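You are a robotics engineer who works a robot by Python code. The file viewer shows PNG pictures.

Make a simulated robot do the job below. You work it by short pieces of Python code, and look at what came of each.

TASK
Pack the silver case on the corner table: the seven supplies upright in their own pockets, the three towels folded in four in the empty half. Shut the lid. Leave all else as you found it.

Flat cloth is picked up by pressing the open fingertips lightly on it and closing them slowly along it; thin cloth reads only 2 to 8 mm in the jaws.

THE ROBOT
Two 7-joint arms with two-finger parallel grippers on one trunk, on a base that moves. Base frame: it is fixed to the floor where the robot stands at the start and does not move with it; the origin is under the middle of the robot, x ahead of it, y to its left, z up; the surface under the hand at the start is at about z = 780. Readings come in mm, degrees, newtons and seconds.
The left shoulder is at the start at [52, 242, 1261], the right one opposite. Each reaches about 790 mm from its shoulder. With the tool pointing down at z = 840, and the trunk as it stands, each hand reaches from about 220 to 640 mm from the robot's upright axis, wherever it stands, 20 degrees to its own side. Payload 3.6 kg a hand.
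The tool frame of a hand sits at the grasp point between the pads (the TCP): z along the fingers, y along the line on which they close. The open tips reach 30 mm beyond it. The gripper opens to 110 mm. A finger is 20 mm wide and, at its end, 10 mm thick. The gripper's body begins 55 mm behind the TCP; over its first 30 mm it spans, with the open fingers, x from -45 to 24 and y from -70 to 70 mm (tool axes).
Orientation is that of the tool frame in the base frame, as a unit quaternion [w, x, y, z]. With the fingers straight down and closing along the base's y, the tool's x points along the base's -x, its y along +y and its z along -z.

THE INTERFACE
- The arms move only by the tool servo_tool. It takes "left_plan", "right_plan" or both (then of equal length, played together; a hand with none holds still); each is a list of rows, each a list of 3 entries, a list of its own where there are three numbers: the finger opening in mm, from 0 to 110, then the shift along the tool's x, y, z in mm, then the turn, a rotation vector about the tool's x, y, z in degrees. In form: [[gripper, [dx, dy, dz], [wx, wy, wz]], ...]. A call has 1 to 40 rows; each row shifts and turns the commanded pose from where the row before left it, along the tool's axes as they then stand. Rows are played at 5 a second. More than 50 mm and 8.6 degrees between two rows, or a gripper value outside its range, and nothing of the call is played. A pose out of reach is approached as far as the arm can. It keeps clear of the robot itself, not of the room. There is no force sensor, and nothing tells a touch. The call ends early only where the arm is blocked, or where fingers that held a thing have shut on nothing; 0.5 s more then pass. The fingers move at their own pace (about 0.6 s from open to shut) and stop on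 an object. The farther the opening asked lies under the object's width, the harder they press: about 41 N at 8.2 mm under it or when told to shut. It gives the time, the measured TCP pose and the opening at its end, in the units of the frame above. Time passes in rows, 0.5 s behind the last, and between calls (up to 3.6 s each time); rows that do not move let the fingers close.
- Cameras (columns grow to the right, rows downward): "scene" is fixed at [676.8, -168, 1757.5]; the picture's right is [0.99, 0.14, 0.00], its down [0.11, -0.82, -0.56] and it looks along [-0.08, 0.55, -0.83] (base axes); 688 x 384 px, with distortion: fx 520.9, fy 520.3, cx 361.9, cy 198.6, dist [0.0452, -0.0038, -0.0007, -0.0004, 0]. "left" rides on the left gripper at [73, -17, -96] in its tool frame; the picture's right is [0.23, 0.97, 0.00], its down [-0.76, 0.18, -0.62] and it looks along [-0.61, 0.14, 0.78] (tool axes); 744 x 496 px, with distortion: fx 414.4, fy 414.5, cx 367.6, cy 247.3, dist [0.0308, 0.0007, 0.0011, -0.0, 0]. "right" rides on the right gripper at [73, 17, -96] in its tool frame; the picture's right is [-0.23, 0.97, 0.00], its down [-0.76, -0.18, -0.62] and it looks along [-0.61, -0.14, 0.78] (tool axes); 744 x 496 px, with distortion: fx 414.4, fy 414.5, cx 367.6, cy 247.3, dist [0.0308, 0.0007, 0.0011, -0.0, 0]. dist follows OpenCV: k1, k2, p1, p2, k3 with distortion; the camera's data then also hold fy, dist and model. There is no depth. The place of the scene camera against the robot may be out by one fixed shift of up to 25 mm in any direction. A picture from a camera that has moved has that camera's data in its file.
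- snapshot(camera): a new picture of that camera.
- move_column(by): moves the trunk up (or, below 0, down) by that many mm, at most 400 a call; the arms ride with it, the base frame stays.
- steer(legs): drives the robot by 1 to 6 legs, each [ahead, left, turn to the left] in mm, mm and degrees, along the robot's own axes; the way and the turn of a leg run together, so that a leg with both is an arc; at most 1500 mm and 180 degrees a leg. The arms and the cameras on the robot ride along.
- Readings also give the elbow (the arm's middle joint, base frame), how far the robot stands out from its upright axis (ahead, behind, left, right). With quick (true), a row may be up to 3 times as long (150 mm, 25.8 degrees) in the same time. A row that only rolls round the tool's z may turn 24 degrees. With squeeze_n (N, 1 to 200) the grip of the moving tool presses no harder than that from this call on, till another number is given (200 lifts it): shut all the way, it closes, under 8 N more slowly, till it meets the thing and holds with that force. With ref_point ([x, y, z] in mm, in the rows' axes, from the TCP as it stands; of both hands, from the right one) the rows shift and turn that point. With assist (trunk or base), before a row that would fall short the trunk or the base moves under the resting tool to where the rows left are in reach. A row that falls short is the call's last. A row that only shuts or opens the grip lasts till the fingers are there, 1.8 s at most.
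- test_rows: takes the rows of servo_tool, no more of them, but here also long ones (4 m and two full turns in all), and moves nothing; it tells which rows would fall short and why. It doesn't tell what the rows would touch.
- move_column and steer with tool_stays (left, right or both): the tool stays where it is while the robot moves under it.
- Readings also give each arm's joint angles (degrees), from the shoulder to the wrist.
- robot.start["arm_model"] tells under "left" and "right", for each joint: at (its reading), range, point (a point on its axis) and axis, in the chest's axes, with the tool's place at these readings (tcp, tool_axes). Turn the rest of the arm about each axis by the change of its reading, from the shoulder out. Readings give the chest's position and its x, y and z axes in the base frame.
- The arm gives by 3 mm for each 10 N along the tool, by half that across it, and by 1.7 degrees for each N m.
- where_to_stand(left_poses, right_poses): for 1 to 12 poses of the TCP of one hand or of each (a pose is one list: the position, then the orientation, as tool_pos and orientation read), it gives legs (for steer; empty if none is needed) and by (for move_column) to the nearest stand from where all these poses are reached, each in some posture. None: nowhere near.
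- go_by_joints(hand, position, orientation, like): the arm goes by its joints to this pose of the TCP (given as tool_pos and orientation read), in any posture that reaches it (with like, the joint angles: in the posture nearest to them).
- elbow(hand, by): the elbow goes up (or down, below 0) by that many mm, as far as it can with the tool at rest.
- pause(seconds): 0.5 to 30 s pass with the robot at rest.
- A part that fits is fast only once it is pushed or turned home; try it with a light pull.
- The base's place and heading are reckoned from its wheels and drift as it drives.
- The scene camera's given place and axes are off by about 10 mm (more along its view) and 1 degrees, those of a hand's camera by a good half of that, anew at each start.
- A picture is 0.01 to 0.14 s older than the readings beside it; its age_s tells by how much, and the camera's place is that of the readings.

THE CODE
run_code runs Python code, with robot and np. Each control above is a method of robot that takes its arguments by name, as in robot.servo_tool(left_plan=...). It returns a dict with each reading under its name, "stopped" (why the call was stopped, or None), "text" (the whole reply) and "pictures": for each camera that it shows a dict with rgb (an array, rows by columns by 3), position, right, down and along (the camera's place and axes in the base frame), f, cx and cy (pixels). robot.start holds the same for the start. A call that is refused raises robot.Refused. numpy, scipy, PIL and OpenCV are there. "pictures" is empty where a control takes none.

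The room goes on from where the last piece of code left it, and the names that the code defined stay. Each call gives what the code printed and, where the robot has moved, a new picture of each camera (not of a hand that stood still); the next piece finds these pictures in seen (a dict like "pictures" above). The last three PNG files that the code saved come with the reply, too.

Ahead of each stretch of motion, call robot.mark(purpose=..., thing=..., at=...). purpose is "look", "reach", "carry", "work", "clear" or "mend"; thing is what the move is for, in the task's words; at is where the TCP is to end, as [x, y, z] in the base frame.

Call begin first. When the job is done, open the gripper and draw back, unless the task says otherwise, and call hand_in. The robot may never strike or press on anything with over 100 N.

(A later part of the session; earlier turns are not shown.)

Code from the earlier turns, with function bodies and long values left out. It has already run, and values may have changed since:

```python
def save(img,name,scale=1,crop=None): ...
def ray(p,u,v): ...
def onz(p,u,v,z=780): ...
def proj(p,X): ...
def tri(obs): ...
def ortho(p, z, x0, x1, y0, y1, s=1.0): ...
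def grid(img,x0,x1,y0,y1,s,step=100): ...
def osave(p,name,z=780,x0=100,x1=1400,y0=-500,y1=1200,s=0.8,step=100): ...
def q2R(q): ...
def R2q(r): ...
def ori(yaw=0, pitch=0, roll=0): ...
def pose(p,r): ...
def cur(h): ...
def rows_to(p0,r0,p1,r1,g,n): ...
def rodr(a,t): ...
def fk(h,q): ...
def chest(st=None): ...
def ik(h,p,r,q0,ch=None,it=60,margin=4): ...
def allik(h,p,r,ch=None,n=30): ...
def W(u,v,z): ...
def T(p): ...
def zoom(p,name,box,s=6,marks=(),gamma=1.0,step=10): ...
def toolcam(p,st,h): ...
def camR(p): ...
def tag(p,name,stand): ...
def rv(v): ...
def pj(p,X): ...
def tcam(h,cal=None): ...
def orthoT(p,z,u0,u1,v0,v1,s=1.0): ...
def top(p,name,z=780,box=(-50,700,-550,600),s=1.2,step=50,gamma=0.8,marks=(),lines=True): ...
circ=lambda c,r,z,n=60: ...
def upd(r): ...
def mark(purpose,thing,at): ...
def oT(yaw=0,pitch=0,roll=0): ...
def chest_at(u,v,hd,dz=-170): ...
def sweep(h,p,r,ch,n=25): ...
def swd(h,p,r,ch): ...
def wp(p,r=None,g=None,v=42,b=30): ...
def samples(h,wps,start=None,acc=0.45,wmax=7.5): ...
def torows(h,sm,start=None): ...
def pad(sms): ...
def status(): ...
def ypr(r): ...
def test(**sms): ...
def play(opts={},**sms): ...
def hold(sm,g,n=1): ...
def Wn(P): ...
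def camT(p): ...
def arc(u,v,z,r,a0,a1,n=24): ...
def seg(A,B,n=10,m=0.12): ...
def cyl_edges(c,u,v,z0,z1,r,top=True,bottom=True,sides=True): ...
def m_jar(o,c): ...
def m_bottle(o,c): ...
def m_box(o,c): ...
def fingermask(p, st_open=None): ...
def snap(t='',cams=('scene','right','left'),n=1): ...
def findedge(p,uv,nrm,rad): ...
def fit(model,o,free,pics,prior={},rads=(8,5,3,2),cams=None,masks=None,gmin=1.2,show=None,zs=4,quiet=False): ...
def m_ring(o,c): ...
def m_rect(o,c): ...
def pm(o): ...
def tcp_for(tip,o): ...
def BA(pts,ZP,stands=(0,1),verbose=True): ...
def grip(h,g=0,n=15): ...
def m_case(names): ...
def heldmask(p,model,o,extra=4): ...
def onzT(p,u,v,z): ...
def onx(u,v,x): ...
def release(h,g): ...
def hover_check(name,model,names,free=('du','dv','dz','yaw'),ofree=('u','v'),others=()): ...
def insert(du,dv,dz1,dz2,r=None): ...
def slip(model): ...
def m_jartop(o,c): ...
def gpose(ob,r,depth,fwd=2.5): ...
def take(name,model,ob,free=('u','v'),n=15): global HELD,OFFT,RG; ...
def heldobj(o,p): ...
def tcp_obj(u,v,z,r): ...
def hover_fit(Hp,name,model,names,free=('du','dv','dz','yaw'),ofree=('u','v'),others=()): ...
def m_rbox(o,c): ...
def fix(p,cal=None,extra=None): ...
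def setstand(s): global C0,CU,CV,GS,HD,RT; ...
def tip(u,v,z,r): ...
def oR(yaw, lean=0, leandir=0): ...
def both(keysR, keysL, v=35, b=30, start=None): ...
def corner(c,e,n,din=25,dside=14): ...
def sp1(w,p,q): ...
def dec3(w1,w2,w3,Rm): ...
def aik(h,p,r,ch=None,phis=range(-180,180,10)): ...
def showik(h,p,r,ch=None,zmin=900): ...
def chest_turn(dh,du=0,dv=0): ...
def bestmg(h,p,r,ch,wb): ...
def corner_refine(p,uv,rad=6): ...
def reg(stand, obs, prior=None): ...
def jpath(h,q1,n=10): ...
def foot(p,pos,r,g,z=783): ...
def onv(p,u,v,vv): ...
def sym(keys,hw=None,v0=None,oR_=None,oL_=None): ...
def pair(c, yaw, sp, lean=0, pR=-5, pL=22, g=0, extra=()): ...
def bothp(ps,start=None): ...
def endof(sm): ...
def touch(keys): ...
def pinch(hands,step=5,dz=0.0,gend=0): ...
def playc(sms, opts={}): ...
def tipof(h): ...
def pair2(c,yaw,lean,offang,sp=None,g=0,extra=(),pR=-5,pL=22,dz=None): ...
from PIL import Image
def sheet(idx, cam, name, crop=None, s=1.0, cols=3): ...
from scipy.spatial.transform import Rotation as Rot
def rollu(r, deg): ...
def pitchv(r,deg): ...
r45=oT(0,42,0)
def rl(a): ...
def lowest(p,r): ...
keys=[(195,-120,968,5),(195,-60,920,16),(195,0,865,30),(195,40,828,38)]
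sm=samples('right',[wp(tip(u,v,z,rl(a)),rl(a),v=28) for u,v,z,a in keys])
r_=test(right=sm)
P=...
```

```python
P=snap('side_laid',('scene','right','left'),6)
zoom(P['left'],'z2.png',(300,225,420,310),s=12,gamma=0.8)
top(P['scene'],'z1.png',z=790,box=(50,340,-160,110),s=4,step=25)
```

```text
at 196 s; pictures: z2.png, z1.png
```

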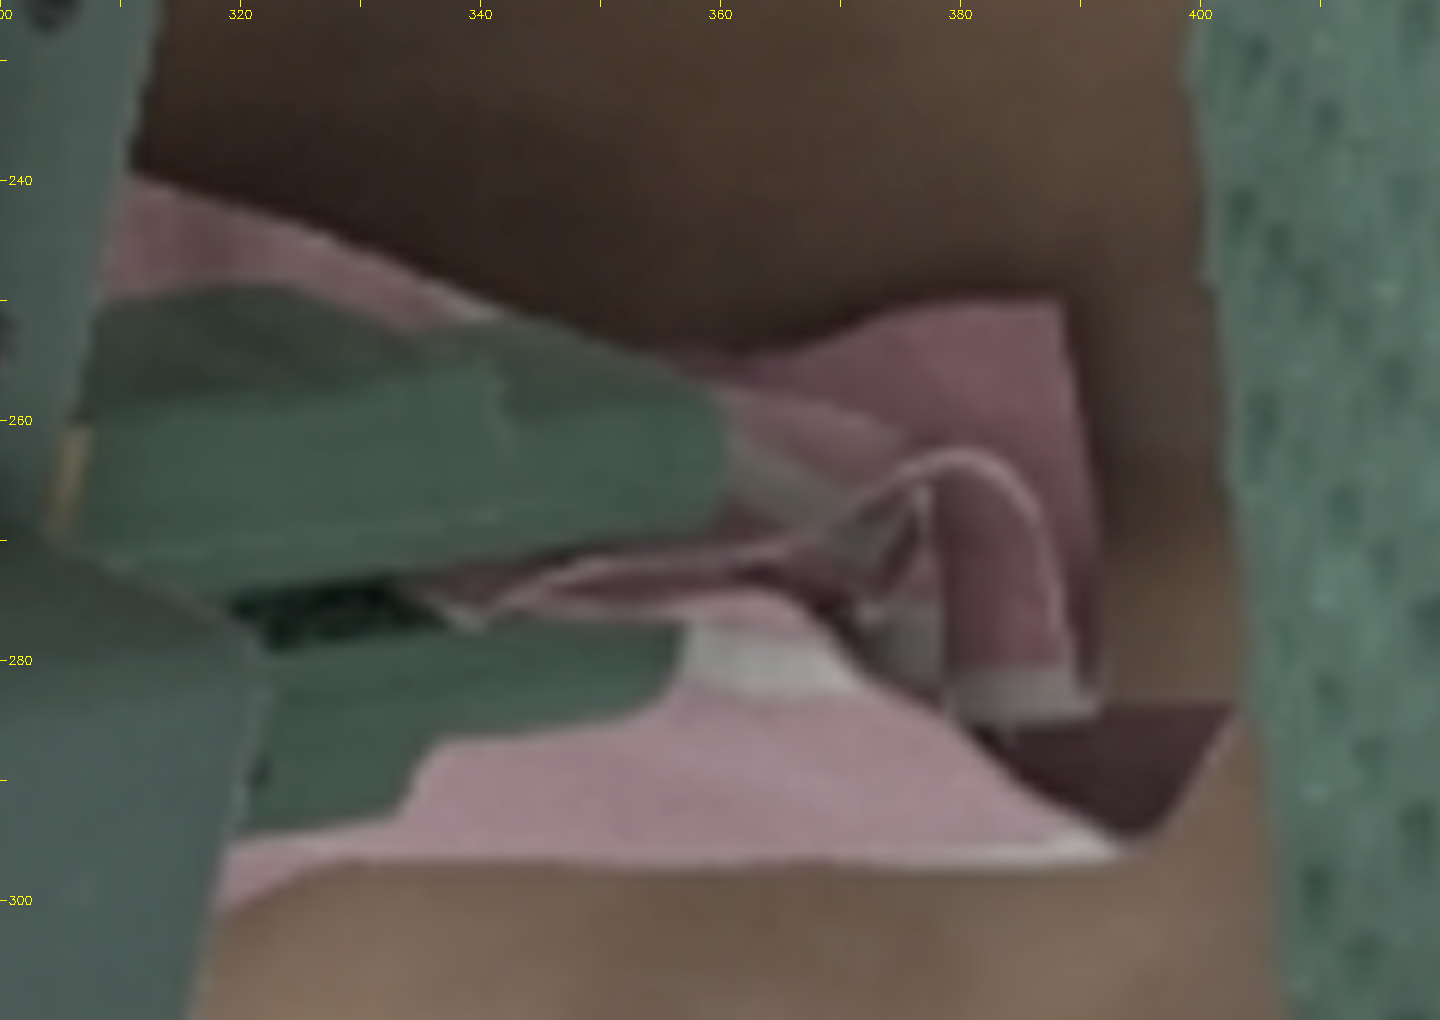

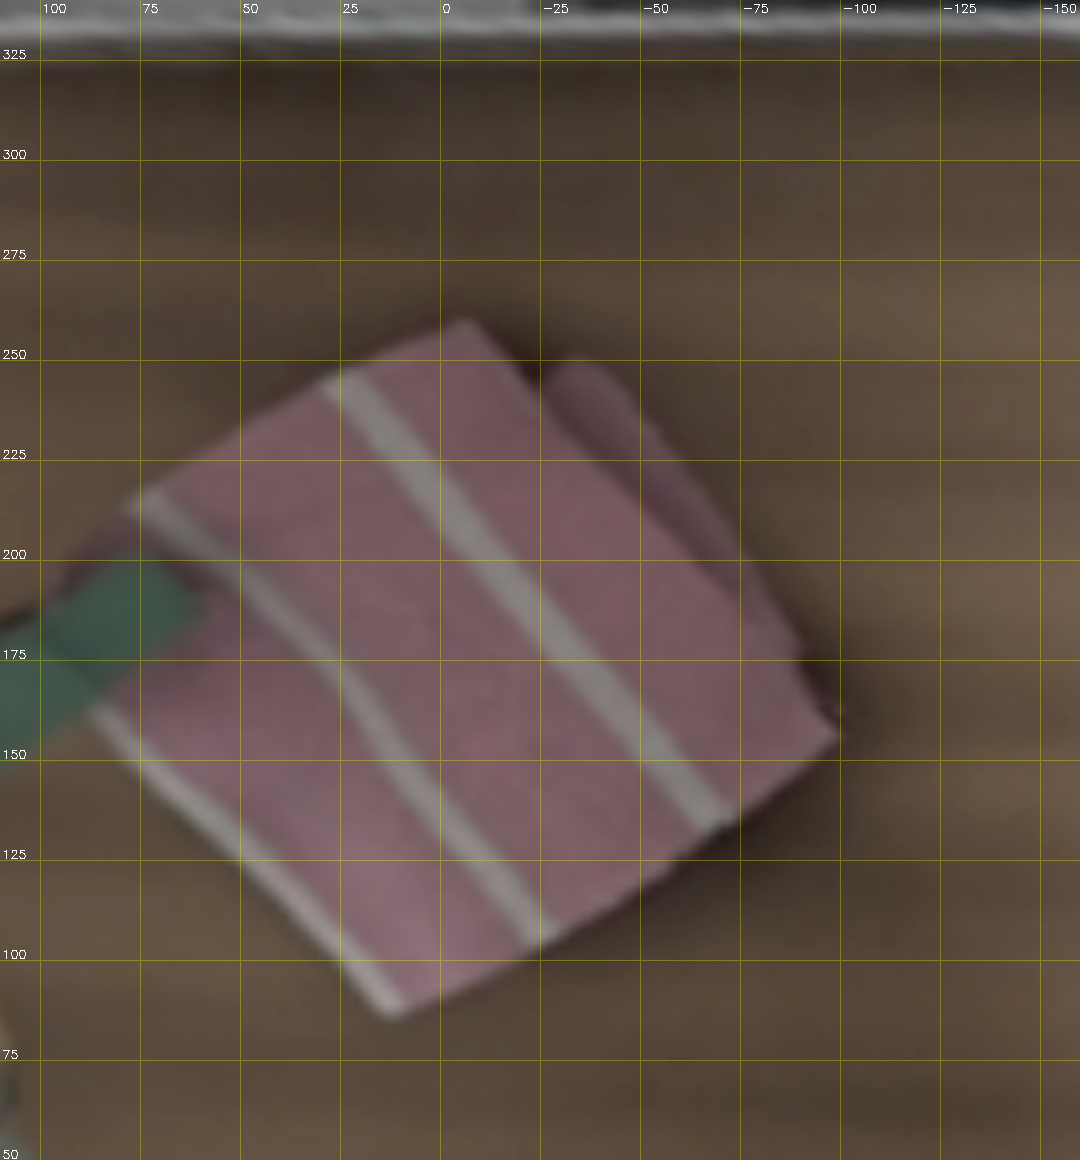

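```python
for px,py,z in [(388,250,783),(391,284,783),(402,284,790),(380,263,810),(360,254,783),(311,239,800)]:
    print((px,py),onzT(P['left'],px,py,z))
print(camT(P['left']))
zoom(P['right'],'z1.png',(150,0,450,200),s=5,gamma=0.7,step=20)
```

```text
[ 21.6,  -7.5,  -1.1],
        [ 20.6,  -7.3,  -1.3],
        ...,
        [ 52.1, -12.8,  -1.1],
        [ 51.7, -12.9,  -0.7],
        [ 51.6, -12.6,  -0.7]],

       [[ 18.9,  -7.1,  -0.7],
        [ 18.7,  -7.3,  -0.6],
        [ 17.8,  -6.9,  -1. ],
        ...,
        [ 51.5, -12.7,  -1.2],
        [ 51.2, -12.6,  -0.8],
        [ 50.8, -12.4,  -0.7]],

       [[ 18.2,  -6.9,  -0.4],
        [ 18.1,  -6.9,  -0.7],
        [ 17.3,  -6.4,  -1.2],
        ...,
        [ 51.1, -12.3,  -1.2],
        [ 51.1, -12.4,  -0.8],
        [ 50.7, -12.3,  -0.6]]], shape=(496, 744, 3), dtype=float32)}, 'left': {'position': array([ 226.4,  417.8, 1203.5]), 'right': array([-0.2,  1. ,  0. ]), 'down': array([0.8, 0.2, 0.6]), 'along': array([ 0.6,  0.1, -0.8]), 'f': 414.4, 'cx': 367.6, 'cy': 247.3, 'fy': 414.5, 'dist': array([ 0.,  0.,  0., -0.,  0.]), 'model': 'radial', 'age_s': 0.045, 'rgb': array([[[133, 160, 172],
        [130, 158, 170],
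        [127, 156, 167],
        ...,
        [124, 145, 157],
        [125, 146, 154],
        [127, 145, 152]],

       [[132, 161, 171],
        [129, 159, 169],
        [129, 158, 169],
        ...,
        [126, 142, 149],
        [132, 145, 144],
        [147, 154, 150]],

       [[127, 156, 167],
        [126, 155, 166],
        [127, 157, 168],
        ...,
        [140, 148, 143],
        [168, 167, 152],
        [191, 182, 159]],

       ...,

       [[ 92, 119, 113],
        [ 93, 119, 113],
        [ 91, 117, 112],
        ...,
        [124, 163, 156],
        [130, 169, 162],
        [129, 167, 160]],

       [[ 91, 118, 113],
        [ 91, 118, 113],
        [ 90, 117, 112],
        ...,
        [123, 162, 154],
        [126, 164, 157],
        [130, 167, 159]],

       [[ 86, 114, 110],
        [ 88, 116, 111],
        [ 86, 114, 109],
        ...,
        [122, 160, 154],
        [123, 161, 154],
        [127, 165, 157]]], shape=(496, 744, 3), dtype=uint8), 'cam': 'left', 'stand': 0, 'open': 110.0, 'st': {'stopped': None, 'text': 'time_s: 0.0\nleft_tool_pos: [299.9, 434.5, 1107.3]\nleft_orientation: [0.001, 0.002, 1.0, 0.002]\nleft_opening: 110.0\nleft_joint angles: [24.9, 113.1, -26.2, 128.2, 129.8, -87.0, 52.1]\nleft_elbow: [39.0, 533.8, 1374.1]\nright_tool_pos: [345.7, 25.6, 1141.0]\nright_orientation: [-0.001, -0.003, 1.0, 0.001]\nright_opening: 110.0\nright_joint angles: [109.3, 9.4, -90.8, 107.2, -109.4, 105.6, -116.3]\nright_elbow: [355.0, -264.0, 1338.1]\ntrunk travel left (down, up): [-376.0, 387.0]\nrobot x, y, heading: [1.3, 2.3, -0.0]\nstands out: [420.0, 270.0, 610.0, 320.0]\nchest position: [32.3, 0.3, 1262.9]\nchest axes: [[0.9961, 0.0, -0.0882], [0.0, 1.0, -0.0002], [0.0882, 0.0002, 0.9961]]', 'time_s': 0.0, 'left_tool_pos': [299.9, 434.5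, 1107.3], 'left_orientation': [0.001, 0.002, 1.0, 0.002], 'left_opening': 110.0, 'left_joint angles': [24.9, 113.1, -26.2, 128.2, 129.8, -87.0, 52.1], 'left_elbow': [39.0, 533.8, 1374.1], 'right_tool_pos': [345.7, 25.6, 1141.0], 'right_orientation': [-0.001, -0.003, 1.0, 0.001], 'right_opening': 110.0, 'right_joint angles': [109.3, 9.4, -90.8, 107.2, -109.4, 105.6, -116.3], 'right_elbow': [355.0, -264.0, 1338.1], 'trunk travel left (down, up)': [-376.0, 387.0], 'robot x, y, heading': [1.3, 2.3, -0.0], 'stands out': [420.0, 270.0, 610.0, 320.0], 'chest position': [32.3, 0.3, 1262.9], 'chest axes': [[0.9961, 0.0, -0.0882], [0.0, 1.0, -0.0002], [0.0882, 0.0002, 0.9961]], 'pictures': {...}, 'arm_model': {'left': {'at': [24.87, 113.15, -26.23, 128.2, 129.76, -86.95, 52.06], 'range': [[-66.0, 170.0], [-23.0, 147.0], [-147.0, 147.0], [2.0, 144.0], [-164.0, 164.0], [-164.0, 164.0], [-172.0, 172.0]], 'point': [[19.5, 173.4, 0.3], [19.5, 241.4, 0.3], [4.0, 327.5, 33.7], [-3.4, 533.4, 111.9], [91.3, 517.8, 100.5], [262.9, 433.2, 58.7], [267.9, 433.4, 3.9]], 'axis': [[0.0, -1.0, -0.0002], [0.9071, -0.0001, 0.4209], [0.1655, -0.9194, -0.3568], [-0.0538, 0.3528, -0.9341], [-0.8762, 0.432, 0.2136], [-0.7273, -0.5319, 0.4338], [-0.0904, -0.0045, 0.9959]], 'slides': [False, False, False, False, False, False, False], 'tcp': [280.1, 434.0, -130.6], 'tool_axes': [[-0.9959, 0.0041, -0.0904], [0.0037, 1.0, 0.0048], [0.0904, 0.0045, -0.9959]]}, 'right': {'at': [109.29, 9.45, -90.8, 107.22, -109.38, 105.64, -116.34], 'range': [[-66.0, 170.0], [-23.0, 147.0], [-147.0, 147.0], [2.0, 144.0], [-164.0, 164.0], [-164.0, 164.0], [-172.0, 172.0]], 'point': [[19.5, -173.9, 0.2], [19.5, -242.0, 0.2], [106.6, -257.3, 30.7], [314.6, -264.4, 103.2], [330.5, -169.2, 107.3], [306.4, 24.8, 96.2], [311.1, 24.9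, 41.4]], 'axis': [[0.0, -1.0, -0.0002], [0.3308, 0.0002, -0.9437], [0.9309, -0.1642, 0.3263], [-0.3286, 0.0136, 0.9444], [-0.1233, 0.9907, -0.0572], [-0.7321, 0.3812, -0.5645], [0.0859, 0.0017, -0.9963]], 'slides': [False, False, False, False, False, False, False], 'tcp': [322.7, 25.2, -93.1], 'tool_axes': [[-0.9963, -0.005, -0.0859], [-0.0051, 1.0, 0.0013], [0.0859, 0.0017, -0.9963]]}}}, 'lab': array([[[ 64. ,  -7.1,  -9.1],
        [ 63.5,  -7.3,  -9.1],
        [ 63. ,  -7.4,  -9.1],
        ...,
        [ 58.8,  -4.9,  -7.4],
        [ 59.3,  -5.1,  -5.1],
        [ 60. ,  -4.7,  -3.9]],

       [[ 63.8,  -7.6,  -8.7],
        [ 63.4,  -7.7,  -8.8],
        [ 63.2,  -7.5,  -9.1],
        ...,
        [ 59. ,  -4.4,  -4.6],
        [ 60.9,  -4.3,  -0.8],
        [ 63. ,  -3.6,   1.2]],

       [[ 62.7,  -7.5,  -8.9],
        [ 62.6,  -7.6,  -9. ],
        [ 63.1,  -7.6,  -9.1],
        ...,
        [ 62.5,  -3.6,   2.2],
        [ 68. ,  -2.3,   7.8],
        [ 71.5,  -1.3,  11.1]],

       ...,

       [[ 47.6, -10.9,   0. ],
        [ 47.5, -10.8,   0. ],
        [ 46.9, -10.7,  -0.3],
        ...,
        [ 64.2, -14.8,  -0.5],
        [ 65.5, -14.6,  -0.6],
        [ 65.5, -14.4,  -0.5]],

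       [[ 47.1, -10.9,  -0.4],
        [ 47.1, -10.9,  -0.4],
        [ 46.6, -10.9,  -0.4],
        ...,
        [ 63.6, -14.8,  -0.5],
        [ 64.5, -14.5,  -0.5],
        [ 65.2, -14.3,  -0.3]],

       [[ 46.4, -11. ,  -0.8],
        [ 46.5, -11.1,  -0.6],
        [ 46. , -11.1,  -0.5],
        ...,
        [ 63.3, -14.6,  -0.8],
        [ 63.8, -14.5,  -0.6],
        [ 64.6, -14.5,  -0.3]]], shape=(496, 744, 3), dtype=float32)}}, 'arm_model': {'left': {'at': [24.87, 113.15, -26.23, 128.2, 129.76, -86.95, 52.06], 'range': [[-66.0, 170.0], [-23.0, 147.0], [-147.0, 147.0], [2.0, 144.0], [-164.0, 164.0], [-164.0, 164.0], [-172.0, 172.0]], 'point': [[19.5, 173.4, 0.3], [19.5, 241.4, 0.3], [4.0, 327.5, 33.7], [-3.4, 533.4, 111.9], [91.3, 517.8, 100.5], [262.9, 433.2, 58.7], [267.9, 433.4, 3.9]], 'axis': [[0.0, -1.0, -0.0002], [0.9071, -0.0001, 0.4209], [0.1655, -0.9194, -0.3568], [-0.0538, 0.3528, -0.9341], [-0.8762, 0.432, 0.2136], [-0.7273, -0.5319, 0.4338], [-0.0904, -0.0045, 0.9959]], 'slides': [False, False, False, False, False, False, False], 'tcp': [280.1, 434.0, -130.6], 'tool_axes': [[-0.9959, 0.0041, -0.0904], [0.0037, 1.0, 0.0048], [0.0904, 0.0045, -0.9959]]}, 'right': {'at': [109.29, 9.45, -90.8, 107.22, -109.38, 105.64, -116.34], 'range': [[-66.0, 170.0], [-23.0, 147.0], [-147.0, 147.0], [2.0, 144.0], [-164.0, 164.0], [-164.0, 164.0], [-172.0, 172.0]], 'point': [[19.5, -173.9, 0.2], [19.5, -242.0, 0.2], [106.6, -257.3, 30.7], [314.6, -264.4, 103.2], [330.5, -169.2, 107.3], [306.4, 24.8, 96.2], [311.1, 24.9, 41.4]], 'axis': [[0.0, -1.0, -0.0002], [0.3308, 0.0002, -0.9437], [0.9309, -0.1642, 0.3263], [-0.3286, 0.0136, 0.9444], [-0.1233, 0.9907, -0.0572], [-0.7321, 0.3812, -0.5645], [0.0859, 0.0017, -0.9963]], 'slides': [False, False, False, False, False, False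, False], 'tcp': [322.7, 25.2, -93.1], 'tool_axes': [[-0.9963, -0.005, -0.0859], [-0.0051, 1.0, 0.0013], [0.0859, 0.0017, -0.9963]]}}, "right joints allow a turn about the tool's z of": [300.0, -50.0], 'right hand out of reach, approached as far as the arm can': 'row 12 (row 12: joint 3, 7 at its end (1 is at the shoulder); short by 6.0 mm and 0.0 degrees)', "left joints allow a turn about the tool's z of": [210.0, -200.0]}}
at 196 s; pictures: z1.png
```

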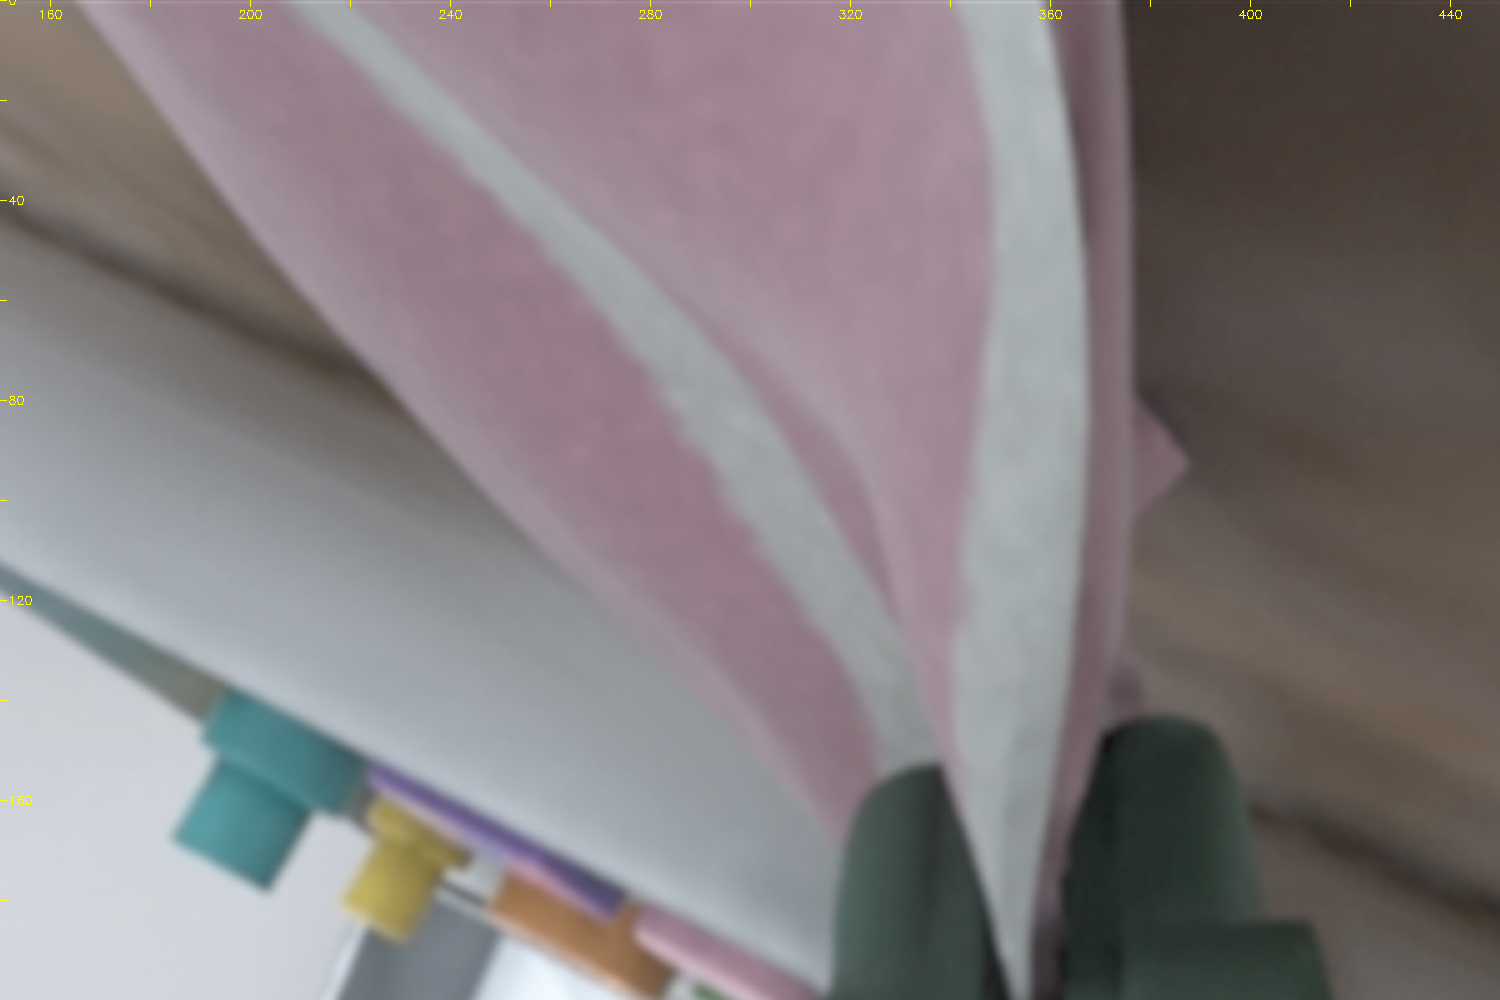

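```python
for px,py,z in [(388,250,783),(391,284,783),(402,284,790),(380,263,810),(360,254,783),(311,239,800)]:
    print((px,py),np.round(onzT(P['left'],px,py,z)))
print('right',np.round(onzT(P['right'],388,93,783)))
```

```text
(388, 250) [235.  23. 783.]
(391, 284) [253. -33. 783.]
(402, 284) [262. -20. 790.]
(380, 263) [225.  33. 810.]
(360, 254) [209.   8. 783.]
(311, 239) [157.  37. 800.]
right [232.  20. 783.]
at 196 s; pictures: none, as the robot has not moved
```

```python
def handpts(h,g):
    P_=[]
    for sg in(-1,1):
        for x in(-10,0,10):
            for z in(30,20,10,0):
                for t in(0,10): P_.append((x,sg*(g/2+t),z))
            for z in(-1,-15,-30,-45,-55):
                for t in(0,20): P_.append((x*1.2,sg*(g/2+t),z))
    for x in np.linspace(-45,24,4):
        for y in np.linspace(-70,70,8):
            for z in(-55,-70,-85,-110): P_.append((x,y,z))
    cy=17 if h=='right' else -17
    for dx in(-20,0,25):
        for dy in(-24,0,24):
            for dz in(12,-10,-35): P_.append((73+dx,cy+dy,-96+dz))
    for z in(-130,-160,-190,-220):
        for a in np.arange(0,360,45): P_.append((45*np.cos(np.radians(a)),45*np.sin(np.radians(a)),z))
    return np.array(P_,float)
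def TT(q): return np.array([T(a) for a in q])
O_=W(0,0,0); RTm=np.array([W(1,0,0)-O_,W(0,1,0)-O_,W(0,0,1)-O_]).T
def toT(q): return (np.atleast_2d(q)-O_)@RTm
def boxd(q,lo,hi):
    lo=np.array(lo,float);hi=np.array(hi,float)
    d=np.maximum(lo-q,q-hi); return np.where((d>0).any(1),np.linalg.norm(np.maximum(d,0),axis=1),d.max(1))
OBS={'front':((328,-226,781),(333,145,829)),'left':((328,141,781),(525,145,829)),'back':((521,-226,781),(530,145,833)),
     'div':((328,-45,781),(525,-41,823)),'sup':((333,-226,781),(521,-50,830)),'tall':((405,-222,781),(515,-165,853))}
LID_OPEN=True
def clear(h,p,r,g,obs=None):
    q=toT(p+r.apply(handpts(h,g))); out={}
    for k,(lo,hi) in (obs or OBS).items(): out[k]=boxd(q,lo,hi).min()
    if LID_OPEN and obs is None:
        n=np.array([-np.cos(np.radians(15)),0,np.sin(np.radians(15))]); a=np.array([np.sin(np.radians(15)),0,np.cos(np.radians(15))])
        w=q-np.array([527,0,829]); ql=np.c_[-(w@n),q[:,1],w@a]
        out['lid']=boxd(ql,(0,-226,0),(55,145,200)).min()
    out['table']=q[:,2].min()-781.5
    return out
def minclear(h,sm,obs=None):
    best={}
    for i,s_ in enumerate(sm):
        p,r,g=s_[0],s_[1],s_[2]
        for k,v in clear(h,p,r,g,obs).items():
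            if k not in best or v<best[k][0]: best[k]=(round(float(v)),i)
    return best
print([type(x) for x in sm[0]], len(sm[0]))
dT=np.array([1,-1,0])/2**.5
def leanto(r,dirT,deg):
    ax=np.cross([0,0,1],dirT); ax=RTm@ax/np.linalg.norm(ax)
    return Rot.from_rotvec(np.radians(deg)*ax)*r
def kk(s,z,pit,rol,v=28,g=None):
    r=leanto(oT(45,pit,0),dT,rol); q=np.array([347,155,0])+s*dT
    return wp(tip(q[0],q[1],z,r),r,g,v=v)
rA=oT(15,42,0)
up=[wp(tip(215,70,930,leanto(rA,[0,1,0],15)),leanto(rA,[0,1,0],15),v=40),kk(-70,992,42,0,v=40)]
lay=[kk(-20,948,42,5),kk(45,915,42,18),kk(100,872,40,22),kk(150,843,35,20),kk(195,820,30,14)]
smU=samples('right',up); test(right=smU)
smA=samples('right',up+lay); test(right=smA); print(minclear('right',smA))
```

```text
[<class 'numpy.ndarray'>, <class 'scipy.spatial.transform._rotation.Rotation'>, <class 'float'>] 3
11 rows; test: every row is in reach
22 rows; test: right hand would fall short: row 15, 16, 17, 18, 19, 20, 21, 22 (row 15: joint 7 at its end (1 is at the shoulder); short by 3.0 mm and 1.0 degrees; the last pose is in reach with the trunk moved by -200.0 mm; with assist the robot looks for a place from which the rows are in reach)
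{'front': (55, 18), 'left': (68, 16), 'back': (22, 21), 'div': (26, 21), 'sup': (30, 21), 'tall': (67, 21), 'lid': (-2, 21), 'table': (31, 21)}
at 196 s; pictures: scene
```

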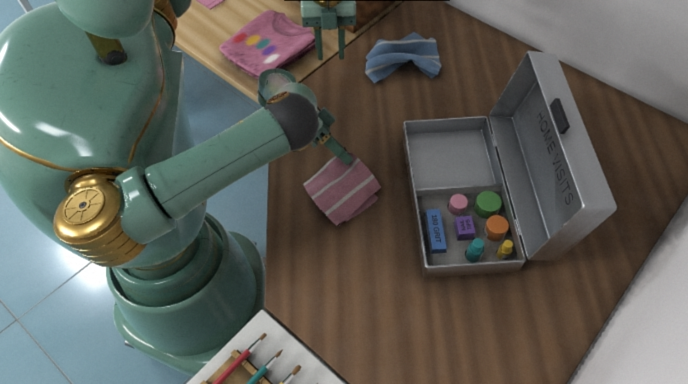

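```python
def kk(s,z,pit,rol,yaw=45,v=28,g=None):
    r=leanto(oT(yaw,pit,0),dT,rol); q=np.array([347,155,0])+s*dT
    return wp(tip(q[0],q[1],z,r),r,g,v=v)
for yaws,rols,pits in [((40,38,35,30,28,25),(0,0,8,10,8,5),(42,42,42,42,38,35)),((45,42,40,35,35,35),(0,0,0,0,0,0),(42,42,42,42,38,35)),((35,35,30,25,20,20),(0,5,12,15,12,8),(42,42,42,42,38,35))]:
    S=[(-70,992),(-20,948),(45,915),(100,872),(150,843),(195,820)]
    ks=[kk(s,z,p_,ro,y_) for (s,z),p_,ro,y_ in zip(S,pits,rols,yaws)]
    smA=samples('right',[up[0]]+ks); test(right=smA); print(minclear('right',smA))
```

```text
22 rows; test: right hand would fall short: row 21, 22 (row 21: joint 7 at its end (1 is at the shoulder); short by 8.0 mm and 1.0 degrees; another posture of the arm reaches the last pose; with assist the robot looks for a place from which the rows are in reach)
{'front': (36, 21), 'left': (64, 16), 'back': (24, 21), 'div': (31, 21), 'sup': (31, 21), 'tall': (88, 21), 'lid': (30, 21), 'table': (32, 21)}
22 rows; test: right hand would fall short: row 21, 22 (row 21: joint 7 at its end (1 is at the shoulder); short by 25.0 mm and 2.0 degrees; another posture of the arm reaches the last pose; with assist the robot looks for a place from which the rows are in reach)
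{'front': (30, 21), 'left': (64, 16), 'back': (24, 21), 'div': (30, 21), 'sup': (27, 21), 'tall': (88, 21), 'lid': (30, 21), 'table': (33, 21)}
22 rows; test: right hand would fall short: row 22 (row 22: joint 7 at its end (1 is at the shoulder); short by 8.0 mm and 1.0 degrees; another posture of the arm reaches the last pose; with assist the robot looks for a place from which the rows are in reach)
{'front': (41, 21), 'left': (64, 16), 'back': (25, 21), 'div': (32, 21), 'sup': (35, 21), 'tall': (89, 21), 'lid': (31, 21), 'table': (32, 21)}
at 196 s; pictures: scene
```

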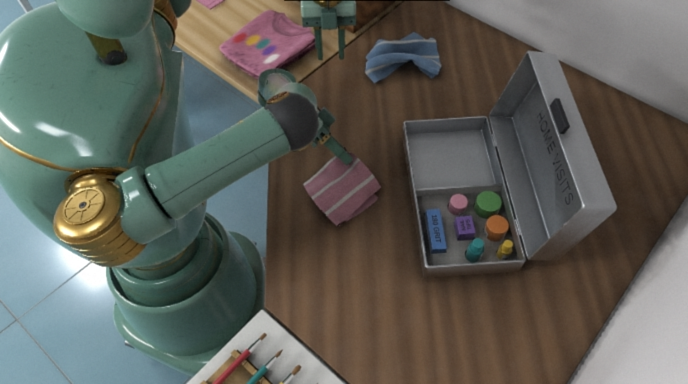

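```python
S=[(-70,992),(-20,948),(45,915),(100,872),(150,843),(195,820)]
for yaws,rols,pits in [((42,40,36,30,22,14),(0,4,12,14,10,5),(42,42,42,40,37,34)),((42,40,36,30,22,16),(0,4,10,10,5,0),(42,42,42,40,37,34))]:
    ks=[kk(s,z,p_,ro,y_) for (s,z),p_,ro,y_ in zip(S,pits,rols,yaws)]
    smA=samples('right',[up[0]]+ks); test(right=smA); print(minclear('right',smA))
rL=oT(-70,20,0)
smL=samples('left',[wp(tip(290,390,1010,rL),rL,36)]); test(left=smL)
```

```text
22 rows; test: every row is in reach
{'front': (40, 21), 'left': (65, 16), 'back': (25, 21), 'div': (35, 21), 'sup': (41, 21), 'tall': (97, 21), 'lid': (32, 21), 'table': (33, 21)}
22 rows; test: every row is in reach
{'front': (31, 21), 'left': (65, 16), 'back': (25, 21), 'div': (35, 21), 'sup': (36, 21), 'tall': (99, 21), 'lid': (32, 21), 'table': (33, 21)}
7 rows; test: every row is in reach
at 196 s; pictures: scene
```

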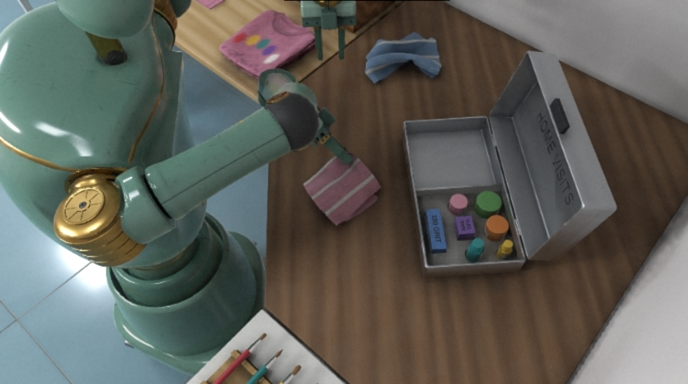

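```python
yaws,rols,pits=((42,40,36,30,22,14),(0,4,12,14,10,5),(42,42,42,40,37,34))
ks=[kk(s,z,p_,ro,y_) for (s,z),p_,ro,y_ in zip(S,pits,rols,yaws)]
rL=oT(-68,33,0)
smL=samples('left',[wp(tip(300,380,1000,rL),rL,36,v=48)])
smU=samples('right',[up[0],ks[0]])
r_=test(right=smU); r2_=test(left=smL)
if 'every row' in r_['text'] and 'every row' in r2_['text']:
    mark('carry','pink towel',ks[0][0] if isinstance(ks[0],(tuple,list)) else smU[-1][0])
    rr=play(right=smU,left=smL); status()
    P=snap('pre_case',('scene','right','left'),3)
    zoom(P['scene'],'z1.png',(320,20,520,220),s=5,gamma=0.8)
    zoom(P['left'],'z2.png',(150,40,550,360),s=3,gamma=0.8,step=20)
```

```text
12 rows; test: every row is in reach
7 rows; test: every row is in reach
right 12 rows; err [-0.2  0.3 -0.6] 0.41 open 3.1
left 12 rows; err [-0.6  0.5  0.5] 0.4 open 35.1
right [ 282.4  191.4 1013.7] yaw/pitch/roll [42.  41.9 -0.4] open 3.1 q [ 115.   -6.  -92.   76. -129.   71. -149.] elb [ 128. -176. 1150.]
left [ 293.3  395.7 1025.7] yaw/pitch/roll [-68.   33.3   0.2] open 35.1 q [ 102.   61.  -68.   72.  147. -110.  -20.] elb [ -22.  500. 1096.]
chest [-198.    -8.1 1094.9] t 199.3
at 200 s; pictures: scene, right, left, z1.png, z2.png
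```

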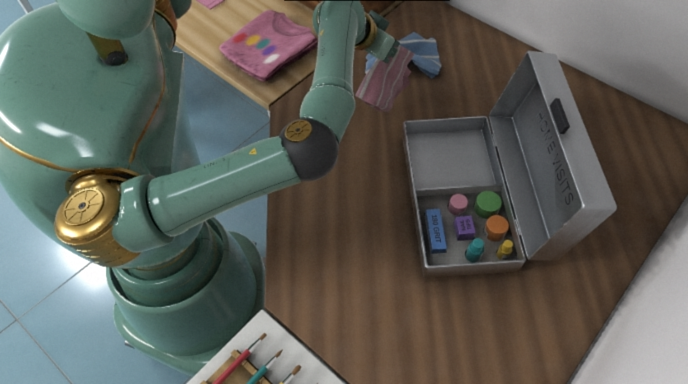

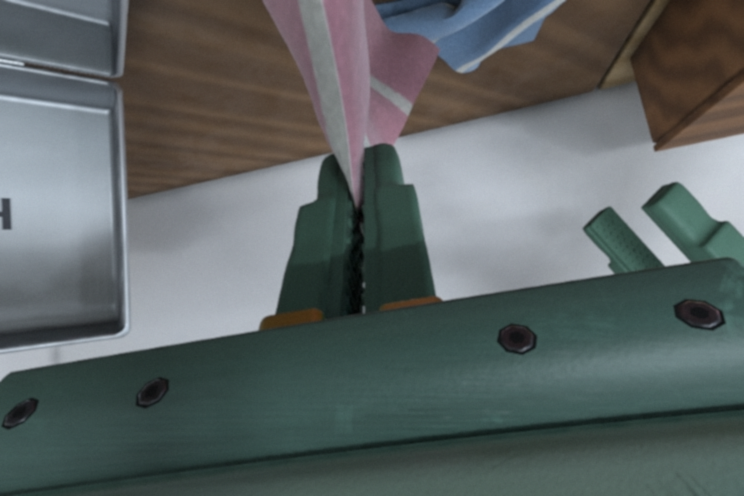

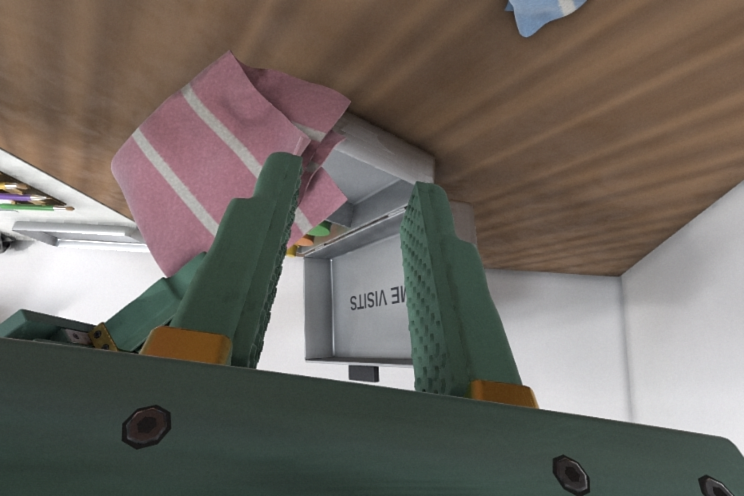

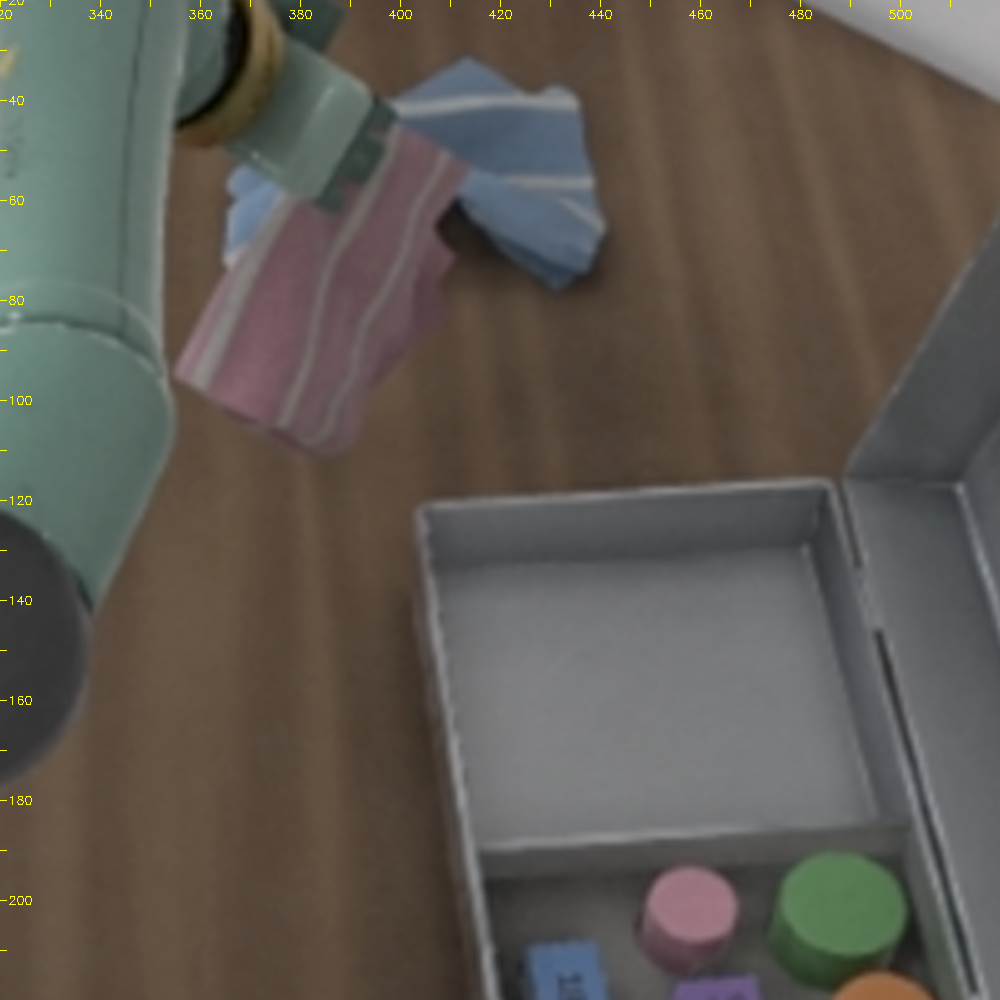

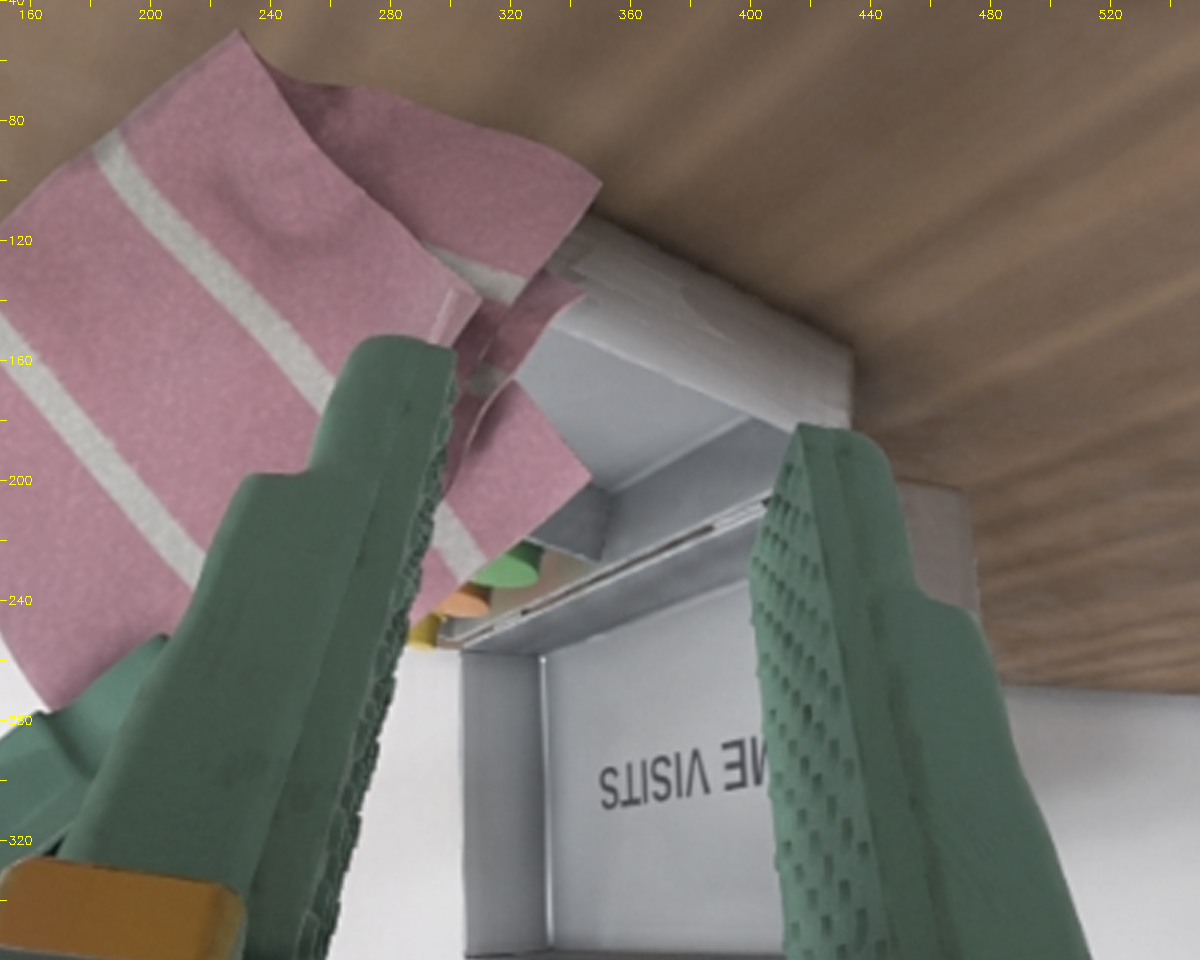

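```python
rS=oT(25,60,0)
smU=samples('right',[wp(tip(235,110,1190,rS),rS,v=45)])
g=smU[-1][2]
pS=tip(235,110,1190,rS); dn=np.array([0,0,-135.])
shake=[(pS+dn,rS,g),(pS,rS,g),(pS+dn,rS,g),(pS,rS,g),(pS+dn,rS,g),(pS+dn*0.5,rS,g)]
r_=test(right=smU+shake)
print(g)
if 'every row' in r_['text']:
    mark('mend','pink towel',shake[-1][0])
    rr=play(right=smU)
    rr=play({'quick':True},right=shake); status()
    P=snap('shaken',('scene','right','left'),2)
    zoom(P['scene'],'z1.png',(280,0,480,200),s=5,gamma=0.8)
    Image.fromarray(P['left']['rgb']).save('z2.png')
```

```text
14 rows; test: every row is in reach
0.0
right 8 rows; err [ 0.4 -1.1 -0.4] 0.39 open 3.1
right 6 rows; err [-0.9  0.2  0.1] 0.48 open 3.1
right [ 210.6   99.2 1137.6] yaw/pitch/roll [24.6 60.2  0.2] open 3.1 q [ 136.    8.  -92.  111. -146.   89. -115.] elb [  94. -256. 1258.]
left [ 293.7  395.7 1025.4] yaw/pitch/roll [-68.1  33.3   0.2] open 35.1 q [ 102.   61.  -68.   72.  147. -110.  -20.] elb [ -22.  500. 1097.]
chest [-198.1   -8.2 1095.8] t 203.8
at 205 s; pictures: scene, right, z1.png, z2.png
```

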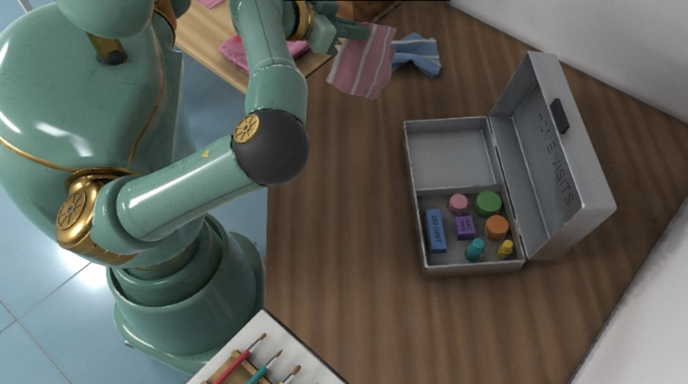

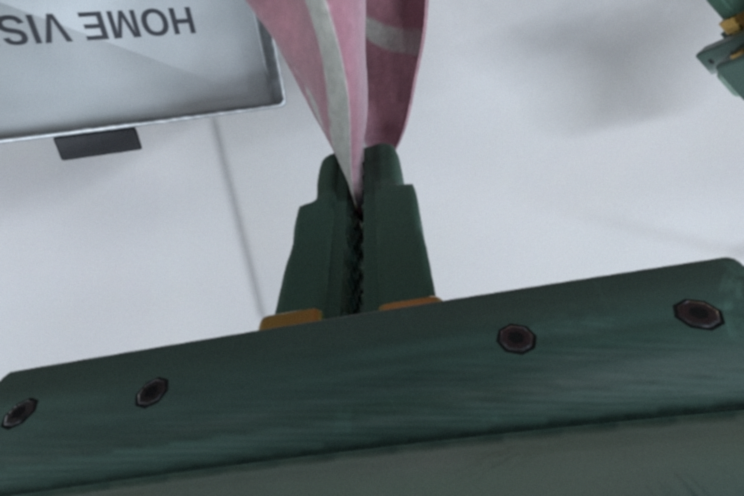

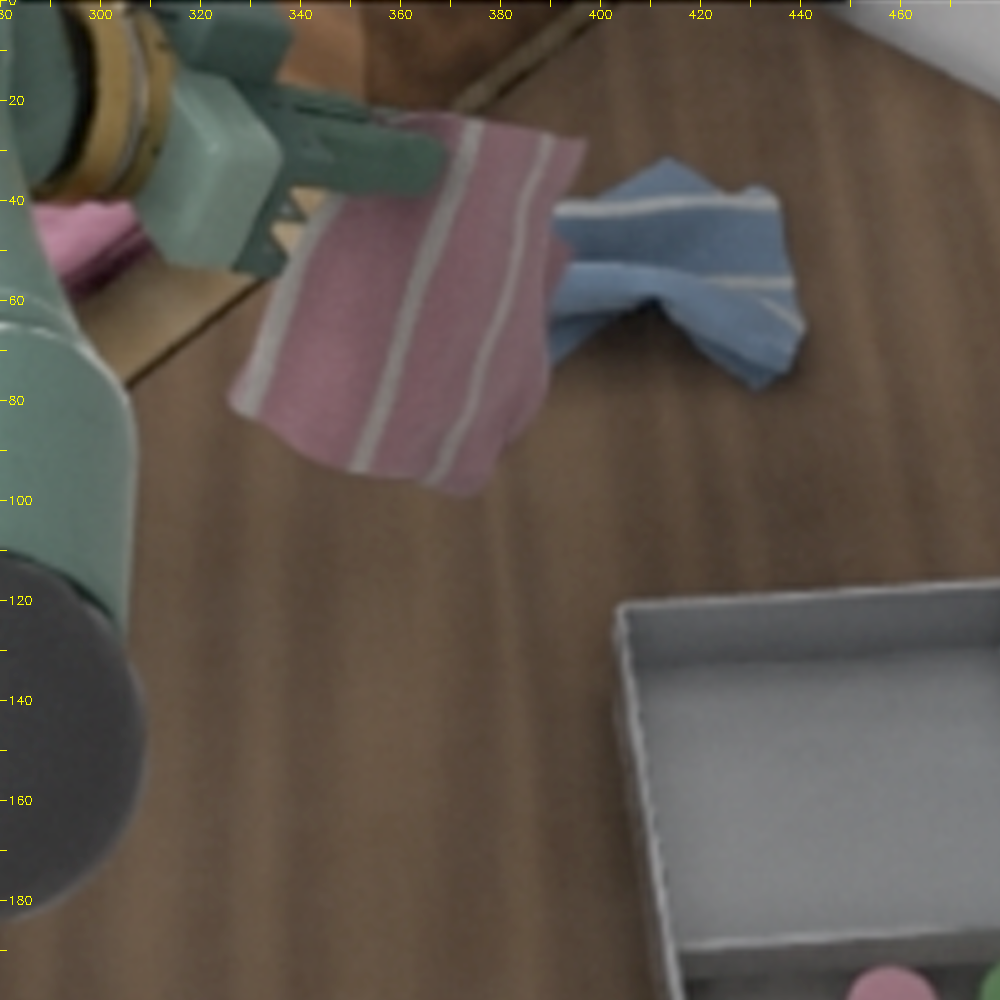

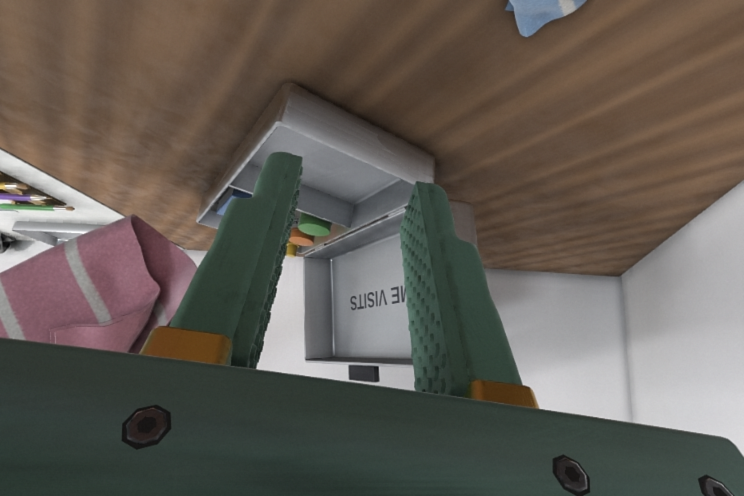

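```python
def rayT(p,px,py):
    a=np.array(onzT(p,px,py,800));b=np.array(onzT(p,px,py,1000)); return a,(b-a)/np.linalg.norm(b-a)
def onplane(p,px,py,p0,n):
    a,d=rayT(p,px,py); return a+d*((p0-a)@n)/(d@n)
pr,rr_=cur('right'); Mr=RTm.T@rr_.as_matrix(); prT=toT(pr)[0]
for nm,(px,py) in {'a':(397,28),'inner':(394,50),'Z':(326,81),'R':(376,99)}.items():
    q=onplane(P['scene'],px,py,prT,Mr[:,1]); print(nm,np.round(q),'tool',np.round(Mr.T@(q-prT)))
rR=oT(62,60,0); rL=oT(-118,38,0)
pR=tip(200,0,1110,rR)
aT=toT(pR+rR.apply([-12,0,125]))[0]; print(aT)
zl=RTm.T@rL.as_matrix()[:,2]
smR=samples('right',[wp(pR,rR,v=30)]); smL=samples('left',[wp(tip(300,270,1110,oT(-90,35,0)),oT(-90,35,0),55),wp(tip(*(aT-65*zl),rL),rL,66)])
test(right=smR); test(left=smL)
```

```text
a [ 292.  137. 1107.] tool [-18.  -0.  93.]
inner [ 290.  136. 1056.] tool [ 28.  -0. 116.]
Z [ 154.   74. 1043.] tool [113.  -0.  -7.]
R [256. 121. 937.] tool [149.   0. 144.]
[ 241.4   77.9 1072.9]
8 rows; test: every row is in reach
10 rows; test: left hand would fall short: row 5, 6, 7, 8, 9 (row 5: joint 5 at its end (1 is at the shoulder); short by 10.0 mm and 2.0 degrees; another posture of the arm reaches the last pose; with assist the robot looks for a place from which the rows are in reach)
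at 206 s; pictures: scene
```

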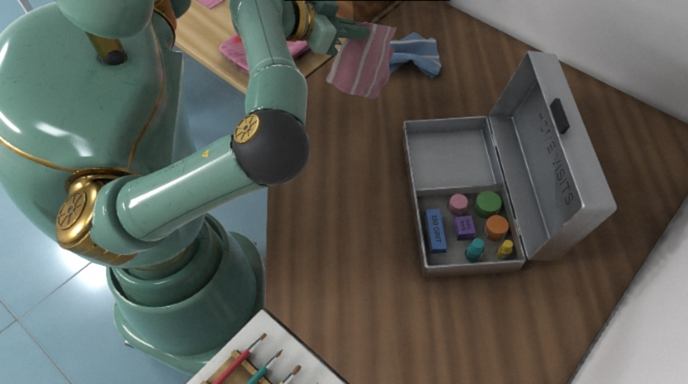

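```python
for zR,uR,yR,yL,pL in [(1040,200,62,-112,35),(1020,190,62,-105,35),(1040,170,65,-110,30),(1000,190,65,-110,35)]:
    rR=oT(yR,60,0); rL=oT(yL,pL,0)
    pR=tip(uR,0,zR,rR)
    aT=toT(pR+rR.apply([-12,20,120]))[0]
    zl=RTm.T@rL.as_matrix()[:,2]
    smR=samples('right',[wp(pR,rR,v=30)]); smL=samples('left',[wp(tip(*(aT-65*zl),rL),rL,66),wp(tip(*(aT+18*zl),rL),rL,66)])
    print(zR,uR,yR,yL,pL,np.round(aT)); test(right=smR); test(left=smL)
```

```text
1040 200 62 -112 35 [ 222.   84. 1005.]
8 rows; test: every row is in reach
11 rows; test: every row is in reach
1020 190 62 -105 35 [212.  84. 985.]
8 rows; test: every row is in reach
11 rows; test: every row is in reach
1040 170 65 -110 30 [ 187.   85. 1005.]
8 rows; test: every row is in reach
11 rows; test: every row is in reach
1000 190 65 -110 35 [207.  85. 965.]
8 rows; test: every row is in reach
11 rows; test: every row is in reach
at 206 s; pictures: scene
```

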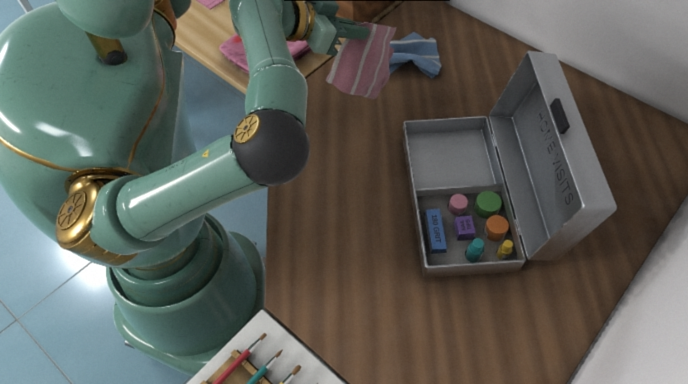

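```python
rR=oT(52,60,0); rL=oT(-95,35,0)
pR=tip(205,0,1040,rR)
aT=toT(pR+rR.apply([-10,35,112]))[0]; zl=RTm.T@rL.as_matrix()[:,2]
smR=samples('right',[wp(pR,rR,v=30)]); smL=samples('left',[wp(tip(*(aT-75*zl),rL),rL,60,v=30)])
a_=test(right=smR); b_=test(left=smL); print(aT)
if 'every row' in a_['text'] and 'every row' in b_['text']:
    mark('mend','pink towel',smL[-1][0])
    rr=play(right=smR,left=smL); status()
    P=snap('handover_pre',('scene','right','left'),3)
    zoom(P['scene'],'z1.png',(270,40,430,200),s=6,gamma=0.8)
    zoom(P['left'],'z2.png',(150,0,550,320),s=3,gamma=0.8,step=20)
```

```text
7 rows; test: every row is in reach
11 rows; test: every row is in reach
[ 224.2   81.4 1007.7]
right 11 rows; err [ 1.7 -0.2 -0.8] 0.38 open 3.1
left 11 rows; err [ 0.4 -1.1  0. ] 0.2 open 60.1
right [ 190.7  -20.7 1054.2] yaw/pitch/roll [52.4 60.1 -0.1] open 3.1 q [ 120.   45.  -94.  135. -141.   54. -133.] elb [  69. -440. 1156.]
left [ 229.9  140.3 1093.7] yaw/pitch/roll [-95.   34.9  -0.1] open 60.1 q [ 110.   42.  -69.   93.  154. -107.   -5.] elb [  51.  432. 1129.]
chest [-198.8   -8.6 1096.5] t 209.0
at 209 s; pictures: scene, right, left, z1.png, z2.png
```

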